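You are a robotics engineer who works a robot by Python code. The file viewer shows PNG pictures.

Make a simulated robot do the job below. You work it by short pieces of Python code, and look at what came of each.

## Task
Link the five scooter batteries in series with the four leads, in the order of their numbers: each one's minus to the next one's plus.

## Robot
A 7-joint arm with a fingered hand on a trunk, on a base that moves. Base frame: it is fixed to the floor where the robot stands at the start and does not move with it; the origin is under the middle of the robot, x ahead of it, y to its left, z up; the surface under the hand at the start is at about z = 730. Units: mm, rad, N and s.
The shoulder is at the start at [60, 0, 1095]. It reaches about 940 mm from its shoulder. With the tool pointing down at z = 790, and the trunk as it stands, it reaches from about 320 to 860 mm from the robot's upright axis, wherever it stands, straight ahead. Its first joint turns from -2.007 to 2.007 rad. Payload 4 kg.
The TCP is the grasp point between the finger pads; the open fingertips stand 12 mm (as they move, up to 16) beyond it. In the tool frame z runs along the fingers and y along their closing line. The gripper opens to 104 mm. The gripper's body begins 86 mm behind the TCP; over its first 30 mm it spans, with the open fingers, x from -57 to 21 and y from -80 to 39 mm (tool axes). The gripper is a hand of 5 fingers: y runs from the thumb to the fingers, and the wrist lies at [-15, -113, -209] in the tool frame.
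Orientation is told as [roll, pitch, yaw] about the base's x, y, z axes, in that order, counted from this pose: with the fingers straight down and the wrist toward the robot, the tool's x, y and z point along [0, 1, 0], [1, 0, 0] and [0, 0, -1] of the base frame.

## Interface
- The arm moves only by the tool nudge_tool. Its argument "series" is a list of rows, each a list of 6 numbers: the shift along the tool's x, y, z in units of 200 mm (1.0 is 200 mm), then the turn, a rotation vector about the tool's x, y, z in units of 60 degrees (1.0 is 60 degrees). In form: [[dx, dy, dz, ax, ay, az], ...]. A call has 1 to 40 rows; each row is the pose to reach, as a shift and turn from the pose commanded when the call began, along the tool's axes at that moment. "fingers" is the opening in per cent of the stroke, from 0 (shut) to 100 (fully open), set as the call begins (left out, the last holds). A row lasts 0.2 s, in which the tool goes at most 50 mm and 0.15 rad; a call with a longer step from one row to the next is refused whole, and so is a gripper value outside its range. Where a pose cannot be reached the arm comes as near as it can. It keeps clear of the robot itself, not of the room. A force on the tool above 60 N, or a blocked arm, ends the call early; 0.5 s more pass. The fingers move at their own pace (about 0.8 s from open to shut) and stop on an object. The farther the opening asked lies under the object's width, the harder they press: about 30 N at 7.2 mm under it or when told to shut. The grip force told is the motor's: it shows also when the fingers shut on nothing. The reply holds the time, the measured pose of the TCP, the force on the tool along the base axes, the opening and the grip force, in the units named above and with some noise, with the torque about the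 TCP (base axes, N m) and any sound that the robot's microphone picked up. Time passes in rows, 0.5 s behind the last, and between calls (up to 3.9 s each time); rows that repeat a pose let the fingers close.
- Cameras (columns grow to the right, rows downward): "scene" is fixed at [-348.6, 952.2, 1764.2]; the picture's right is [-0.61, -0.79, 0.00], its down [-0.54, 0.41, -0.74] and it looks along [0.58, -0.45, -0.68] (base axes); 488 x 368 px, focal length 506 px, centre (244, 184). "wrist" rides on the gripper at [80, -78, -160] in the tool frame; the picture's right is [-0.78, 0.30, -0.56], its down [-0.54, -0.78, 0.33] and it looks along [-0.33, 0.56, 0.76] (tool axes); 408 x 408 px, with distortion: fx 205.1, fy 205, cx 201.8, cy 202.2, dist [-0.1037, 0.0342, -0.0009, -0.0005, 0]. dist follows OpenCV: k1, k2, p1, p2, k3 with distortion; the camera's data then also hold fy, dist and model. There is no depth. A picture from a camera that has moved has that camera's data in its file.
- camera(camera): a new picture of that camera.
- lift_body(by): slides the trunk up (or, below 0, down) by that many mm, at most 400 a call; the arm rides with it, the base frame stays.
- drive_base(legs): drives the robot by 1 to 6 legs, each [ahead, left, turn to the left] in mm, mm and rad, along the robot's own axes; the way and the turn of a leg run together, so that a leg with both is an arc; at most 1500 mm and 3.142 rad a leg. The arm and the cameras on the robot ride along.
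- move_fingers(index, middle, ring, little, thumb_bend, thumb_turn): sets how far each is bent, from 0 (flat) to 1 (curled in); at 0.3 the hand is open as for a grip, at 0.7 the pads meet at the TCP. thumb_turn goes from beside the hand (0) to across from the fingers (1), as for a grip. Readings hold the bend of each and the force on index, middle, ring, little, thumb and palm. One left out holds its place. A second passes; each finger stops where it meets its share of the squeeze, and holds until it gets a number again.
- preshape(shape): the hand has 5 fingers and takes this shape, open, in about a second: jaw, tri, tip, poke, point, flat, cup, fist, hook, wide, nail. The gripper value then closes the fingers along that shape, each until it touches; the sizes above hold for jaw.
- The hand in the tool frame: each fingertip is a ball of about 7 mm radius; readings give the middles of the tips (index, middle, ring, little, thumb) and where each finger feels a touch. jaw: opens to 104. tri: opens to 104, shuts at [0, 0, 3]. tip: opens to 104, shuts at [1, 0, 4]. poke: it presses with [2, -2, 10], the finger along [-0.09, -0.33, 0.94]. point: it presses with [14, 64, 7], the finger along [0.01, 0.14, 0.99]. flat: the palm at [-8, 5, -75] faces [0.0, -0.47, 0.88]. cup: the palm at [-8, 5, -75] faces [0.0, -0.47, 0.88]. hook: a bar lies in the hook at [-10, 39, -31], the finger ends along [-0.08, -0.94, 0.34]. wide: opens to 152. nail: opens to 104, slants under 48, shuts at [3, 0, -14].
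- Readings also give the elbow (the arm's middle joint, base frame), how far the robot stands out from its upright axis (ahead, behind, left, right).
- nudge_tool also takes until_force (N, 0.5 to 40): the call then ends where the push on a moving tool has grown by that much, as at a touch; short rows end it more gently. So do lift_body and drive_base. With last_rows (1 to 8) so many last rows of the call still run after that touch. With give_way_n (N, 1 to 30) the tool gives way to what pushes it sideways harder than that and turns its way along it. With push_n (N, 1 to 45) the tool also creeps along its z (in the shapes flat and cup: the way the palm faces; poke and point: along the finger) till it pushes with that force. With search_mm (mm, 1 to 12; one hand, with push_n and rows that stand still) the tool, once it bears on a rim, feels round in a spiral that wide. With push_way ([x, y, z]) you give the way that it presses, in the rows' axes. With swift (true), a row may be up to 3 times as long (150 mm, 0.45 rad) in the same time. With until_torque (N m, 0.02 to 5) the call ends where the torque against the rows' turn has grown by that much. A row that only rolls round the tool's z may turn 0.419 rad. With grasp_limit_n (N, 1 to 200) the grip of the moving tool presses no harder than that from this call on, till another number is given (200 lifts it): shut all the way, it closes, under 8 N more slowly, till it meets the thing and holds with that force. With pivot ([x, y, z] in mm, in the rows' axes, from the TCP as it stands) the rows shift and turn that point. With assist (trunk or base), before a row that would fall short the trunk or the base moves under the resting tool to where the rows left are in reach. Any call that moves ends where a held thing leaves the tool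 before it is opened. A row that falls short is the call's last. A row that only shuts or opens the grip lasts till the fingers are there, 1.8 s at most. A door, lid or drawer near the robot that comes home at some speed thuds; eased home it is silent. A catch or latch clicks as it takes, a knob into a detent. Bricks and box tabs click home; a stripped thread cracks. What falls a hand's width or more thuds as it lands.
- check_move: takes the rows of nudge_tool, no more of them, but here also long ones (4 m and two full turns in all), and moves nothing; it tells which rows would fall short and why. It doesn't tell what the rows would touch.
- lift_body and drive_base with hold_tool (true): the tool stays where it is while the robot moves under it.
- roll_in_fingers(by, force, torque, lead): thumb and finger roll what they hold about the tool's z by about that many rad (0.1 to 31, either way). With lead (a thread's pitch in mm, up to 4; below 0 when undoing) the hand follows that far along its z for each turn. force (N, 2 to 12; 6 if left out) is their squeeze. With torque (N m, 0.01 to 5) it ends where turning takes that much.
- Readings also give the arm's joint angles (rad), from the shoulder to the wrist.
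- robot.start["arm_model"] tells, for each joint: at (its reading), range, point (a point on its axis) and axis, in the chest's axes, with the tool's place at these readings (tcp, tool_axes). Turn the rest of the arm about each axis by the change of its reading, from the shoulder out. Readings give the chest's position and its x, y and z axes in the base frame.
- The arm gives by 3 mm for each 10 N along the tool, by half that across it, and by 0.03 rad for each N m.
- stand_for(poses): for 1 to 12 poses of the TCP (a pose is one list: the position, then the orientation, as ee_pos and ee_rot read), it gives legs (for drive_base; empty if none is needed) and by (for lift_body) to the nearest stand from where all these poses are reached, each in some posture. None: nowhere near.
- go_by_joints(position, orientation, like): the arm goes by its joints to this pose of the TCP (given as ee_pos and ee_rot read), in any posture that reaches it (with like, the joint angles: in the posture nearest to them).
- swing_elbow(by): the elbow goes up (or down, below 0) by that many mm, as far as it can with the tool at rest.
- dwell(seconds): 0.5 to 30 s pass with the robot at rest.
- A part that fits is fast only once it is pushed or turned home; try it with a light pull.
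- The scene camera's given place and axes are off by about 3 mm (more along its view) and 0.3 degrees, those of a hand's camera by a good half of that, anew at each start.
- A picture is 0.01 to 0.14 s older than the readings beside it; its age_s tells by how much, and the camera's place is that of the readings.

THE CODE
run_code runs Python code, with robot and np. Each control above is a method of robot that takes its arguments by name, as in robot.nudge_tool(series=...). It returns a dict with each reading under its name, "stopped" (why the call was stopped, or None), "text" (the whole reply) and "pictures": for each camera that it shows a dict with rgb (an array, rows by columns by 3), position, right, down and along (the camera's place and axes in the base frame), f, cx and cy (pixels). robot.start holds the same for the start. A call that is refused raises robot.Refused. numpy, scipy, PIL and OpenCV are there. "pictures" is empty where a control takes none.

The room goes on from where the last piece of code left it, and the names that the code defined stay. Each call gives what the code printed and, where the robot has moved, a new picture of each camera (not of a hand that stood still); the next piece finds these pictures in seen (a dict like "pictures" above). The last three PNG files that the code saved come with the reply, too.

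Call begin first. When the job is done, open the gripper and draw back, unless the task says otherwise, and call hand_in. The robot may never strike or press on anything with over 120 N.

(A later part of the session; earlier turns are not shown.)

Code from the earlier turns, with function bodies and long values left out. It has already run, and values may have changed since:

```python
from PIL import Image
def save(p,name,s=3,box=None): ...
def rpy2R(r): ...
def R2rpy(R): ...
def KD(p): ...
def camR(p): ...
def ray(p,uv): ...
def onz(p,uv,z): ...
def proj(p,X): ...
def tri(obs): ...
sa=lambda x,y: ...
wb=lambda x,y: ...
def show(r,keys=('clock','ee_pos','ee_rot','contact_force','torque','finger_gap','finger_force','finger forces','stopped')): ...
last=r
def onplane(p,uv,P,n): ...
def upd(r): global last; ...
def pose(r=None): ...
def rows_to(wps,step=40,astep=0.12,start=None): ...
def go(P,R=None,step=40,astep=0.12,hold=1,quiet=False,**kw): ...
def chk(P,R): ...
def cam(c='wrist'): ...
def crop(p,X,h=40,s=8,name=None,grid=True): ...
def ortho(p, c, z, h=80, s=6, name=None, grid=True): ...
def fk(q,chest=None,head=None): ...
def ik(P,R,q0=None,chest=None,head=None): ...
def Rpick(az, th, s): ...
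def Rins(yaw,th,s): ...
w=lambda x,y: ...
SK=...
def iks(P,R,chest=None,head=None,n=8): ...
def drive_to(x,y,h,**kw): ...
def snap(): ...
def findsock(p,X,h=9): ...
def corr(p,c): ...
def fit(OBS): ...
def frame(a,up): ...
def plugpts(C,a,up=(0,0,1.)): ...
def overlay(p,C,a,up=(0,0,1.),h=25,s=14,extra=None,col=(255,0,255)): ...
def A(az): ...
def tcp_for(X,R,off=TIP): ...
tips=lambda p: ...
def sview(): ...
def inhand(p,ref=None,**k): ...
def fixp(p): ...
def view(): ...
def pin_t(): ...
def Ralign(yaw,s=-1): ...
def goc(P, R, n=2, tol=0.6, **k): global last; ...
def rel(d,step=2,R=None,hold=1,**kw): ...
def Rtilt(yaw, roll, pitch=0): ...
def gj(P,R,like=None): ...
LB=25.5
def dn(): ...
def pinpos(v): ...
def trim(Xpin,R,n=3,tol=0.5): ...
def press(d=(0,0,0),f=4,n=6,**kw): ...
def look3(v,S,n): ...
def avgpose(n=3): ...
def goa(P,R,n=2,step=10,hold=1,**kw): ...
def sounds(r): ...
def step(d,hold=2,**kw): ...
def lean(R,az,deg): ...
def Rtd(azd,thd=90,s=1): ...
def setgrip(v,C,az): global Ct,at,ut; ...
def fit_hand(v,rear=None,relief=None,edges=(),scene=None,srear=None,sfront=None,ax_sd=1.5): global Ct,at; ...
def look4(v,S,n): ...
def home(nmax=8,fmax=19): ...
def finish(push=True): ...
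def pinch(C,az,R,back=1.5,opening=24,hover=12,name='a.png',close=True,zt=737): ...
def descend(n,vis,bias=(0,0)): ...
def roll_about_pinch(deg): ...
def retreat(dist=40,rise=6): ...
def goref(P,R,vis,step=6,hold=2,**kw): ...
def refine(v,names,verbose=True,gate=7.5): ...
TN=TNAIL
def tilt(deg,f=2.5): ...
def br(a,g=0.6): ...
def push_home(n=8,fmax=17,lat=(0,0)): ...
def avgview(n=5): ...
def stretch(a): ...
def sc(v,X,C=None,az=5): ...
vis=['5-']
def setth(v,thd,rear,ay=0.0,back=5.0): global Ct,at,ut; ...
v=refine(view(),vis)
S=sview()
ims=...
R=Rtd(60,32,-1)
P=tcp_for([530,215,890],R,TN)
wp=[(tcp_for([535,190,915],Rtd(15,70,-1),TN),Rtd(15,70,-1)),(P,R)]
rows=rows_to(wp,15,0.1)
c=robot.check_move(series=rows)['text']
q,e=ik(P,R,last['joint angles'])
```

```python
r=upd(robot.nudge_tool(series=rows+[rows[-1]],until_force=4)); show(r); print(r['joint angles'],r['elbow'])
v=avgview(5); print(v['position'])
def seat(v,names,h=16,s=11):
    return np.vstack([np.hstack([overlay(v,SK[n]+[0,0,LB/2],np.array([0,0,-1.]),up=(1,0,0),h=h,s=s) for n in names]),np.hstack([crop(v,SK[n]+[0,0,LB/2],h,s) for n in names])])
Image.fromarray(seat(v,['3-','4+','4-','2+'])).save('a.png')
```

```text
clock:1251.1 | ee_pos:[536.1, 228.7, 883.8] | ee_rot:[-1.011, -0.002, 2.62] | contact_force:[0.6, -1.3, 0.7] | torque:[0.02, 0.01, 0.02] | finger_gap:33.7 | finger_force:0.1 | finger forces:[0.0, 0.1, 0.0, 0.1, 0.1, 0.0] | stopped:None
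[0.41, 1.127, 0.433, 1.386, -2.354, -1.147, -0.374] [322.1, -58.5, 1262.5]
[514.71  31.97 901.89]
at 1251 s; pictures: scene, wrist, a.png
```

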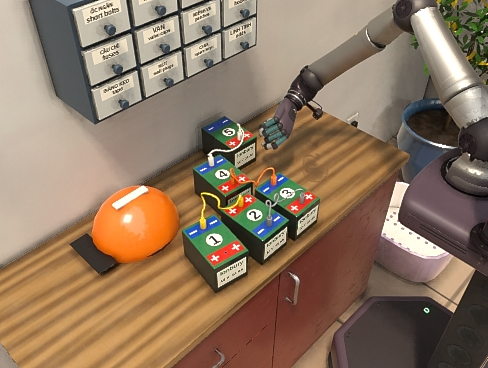

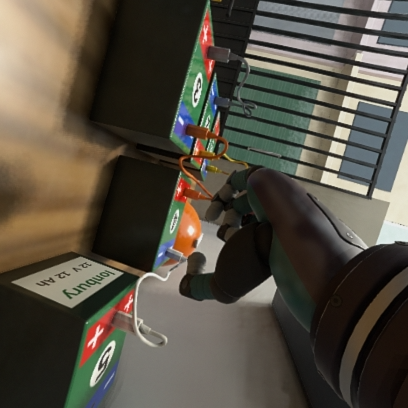

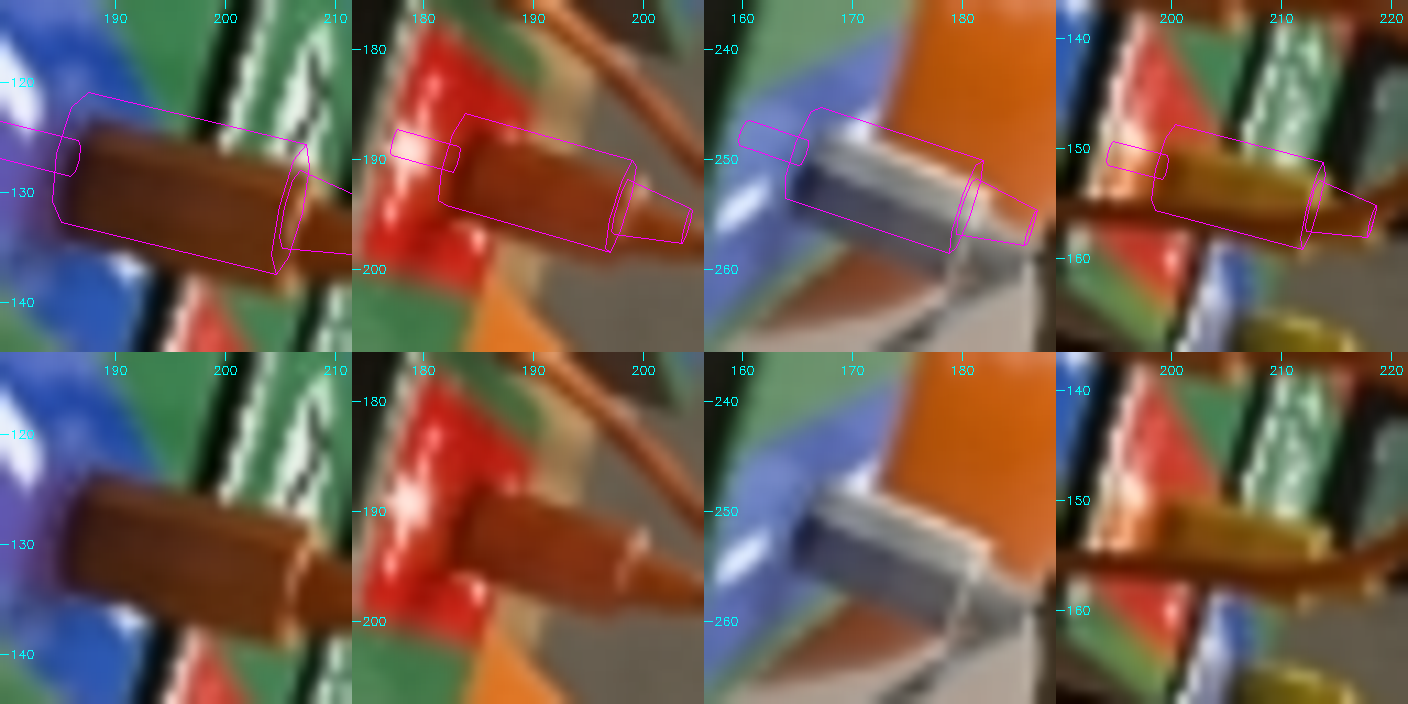

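```python
va=v
r=upd(robot.dwell(seconds=15)); print(sounds(r))
v=avgview(5)
Image.fromarray(seat(v,['3+','2-','1-','5+','4-'],h=16,s=10)).save('a.png')
```

```text
[]
at 1266 s; pictures: scene, wrist, a.png
```

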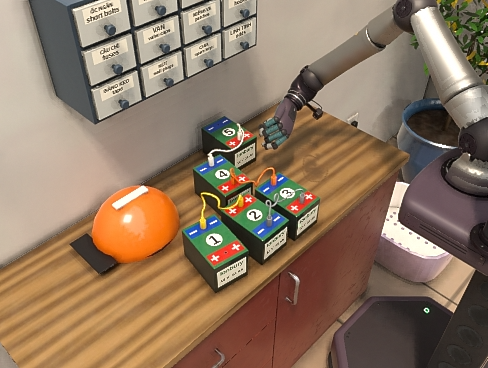

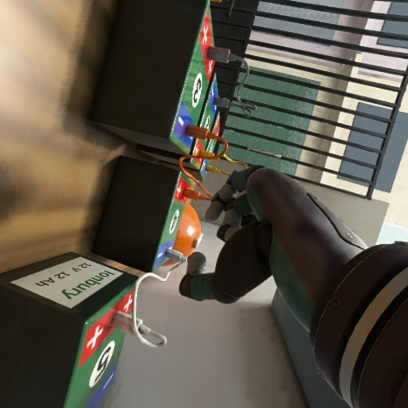

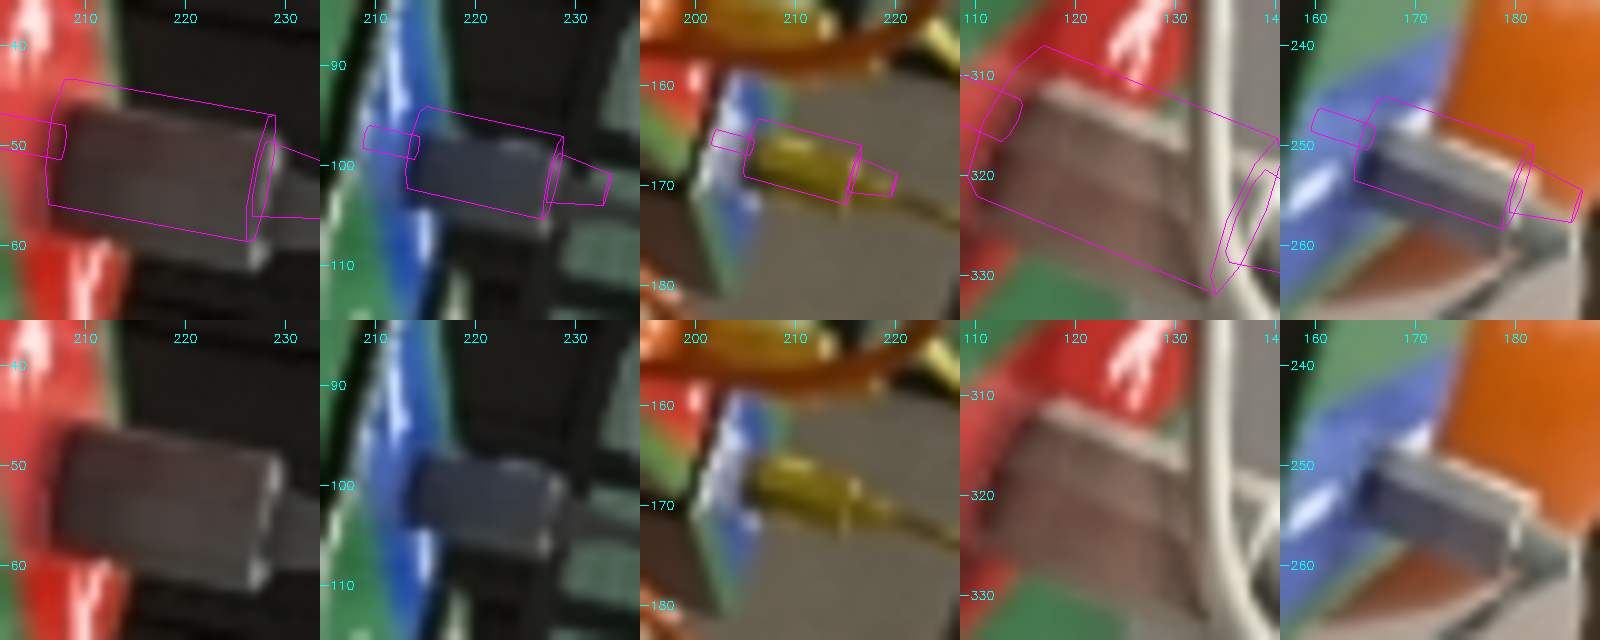

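```python
rel([0,-110,40],15)
R=rpy2R([0,0,0.6]); P=np.array([420,-40,960.])
c=chk(P,R)
if c['text'].startswith('every'): go(P,R,step=20,astep=0.1)
r=upd(robot.preshape(shape='jaw')); r=upd(robot.nudge_tool(series=[[0]*6]*4,fingers=100)); show(r)
S=sview(); s0=robot.start['pictures']['scene']['rgb']
big=lambda a:np.array(Image.fromarray(a[90:310,60:340]).resize((840,660),Image.BICUBIC))
Image.fromarray(np.hstack([big(s0),big(S['rgb'])])).save('a.png')
Image.fromarray(big(((s0.astype(int)+S['rgb'])//2).astype('u1'))).save('b.png')
```

```text
clock:1268.8 | ee_pos:[535.7, 117.7, 923.6] | ee_rot:[-1.011, -0.004, 2.617] | contact_force:[-0.9, 0.5, -0.6] | torque:[0.02, -0.02, 0.02] | finger_gap:33.7 | finger_force:0.0 | finger forces:[0.0, 0.0, 0.0, 0.0, 0.0, 0.1] | stopped:None
every row is in reach
fingertips at the last pose, as now bent (base frame): [[439.0, -24.0, 974.0], [422.0, -48.0, 1006.0], [428.0, -63.0, 1014.0], [434.0, -74.0, 1021.0], [398.0, -51.0, 974.0]]
clock:1273.7 | ee_pos:[419.8, -37.8, 958.9] | ee_rot:[-0.002, -0.008, 0.602] | contact_force:[0.0, -0.4, 0.2] | torque:[0.02, 0.02, 0.0] | finger_gap:33.7 | finger_force:0.0 | finger forces:[0.1, 0.0, 0.1, 0.1, 0.0, 0.0] | stopped:None
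clock:1275.8 | ee_pos:[419.8, -37.7, 958.8] | ee_rot:[-0.006, -0.006, 0.601] | contact_force:[-0.6, 0.5, 0.5] | torque:[-0.01, 0.0, 0.02] | finger_gap:96.4 | finger_force:0.0 | finger forces:[0.0, 0.1, 0.1, 0.0, 0.0, 0.1] | stopped:None
at 1276 s; pictures: scene, wrist, a.png, b.png
```

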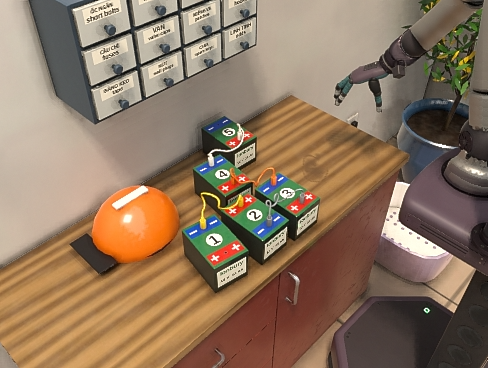

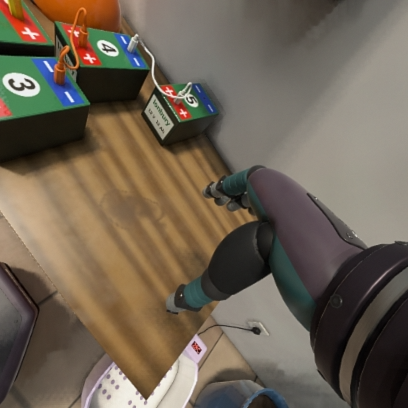

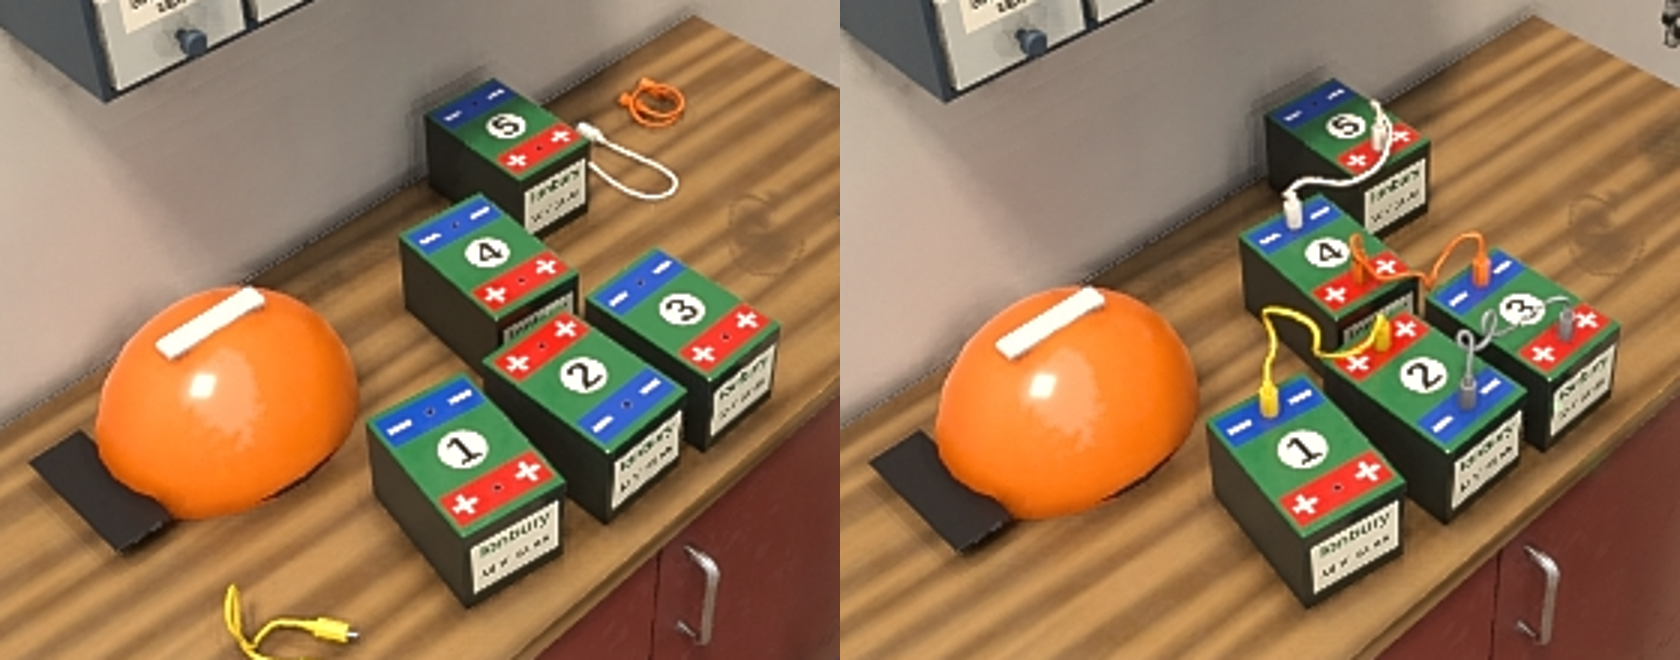

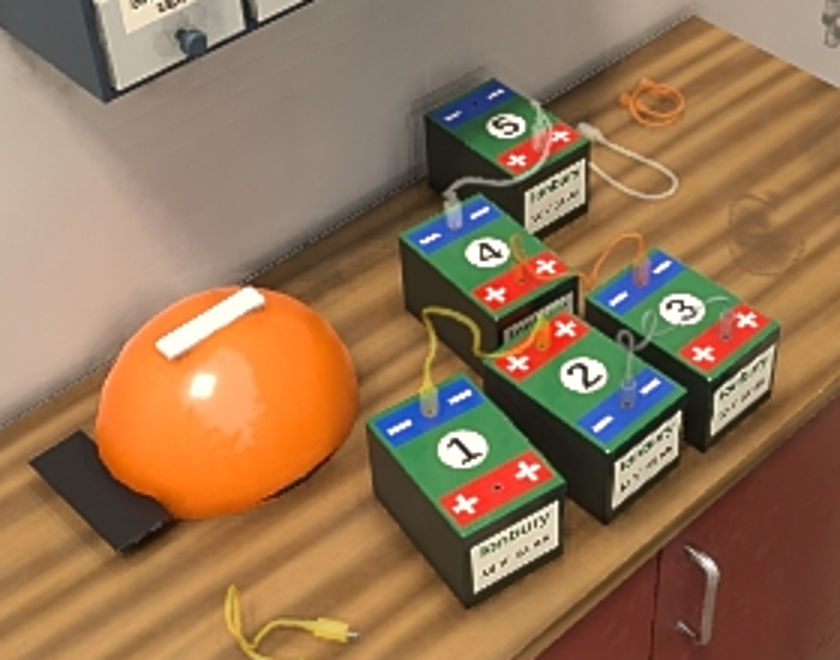

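Request:
hand_in()

```text
Handed in.
```

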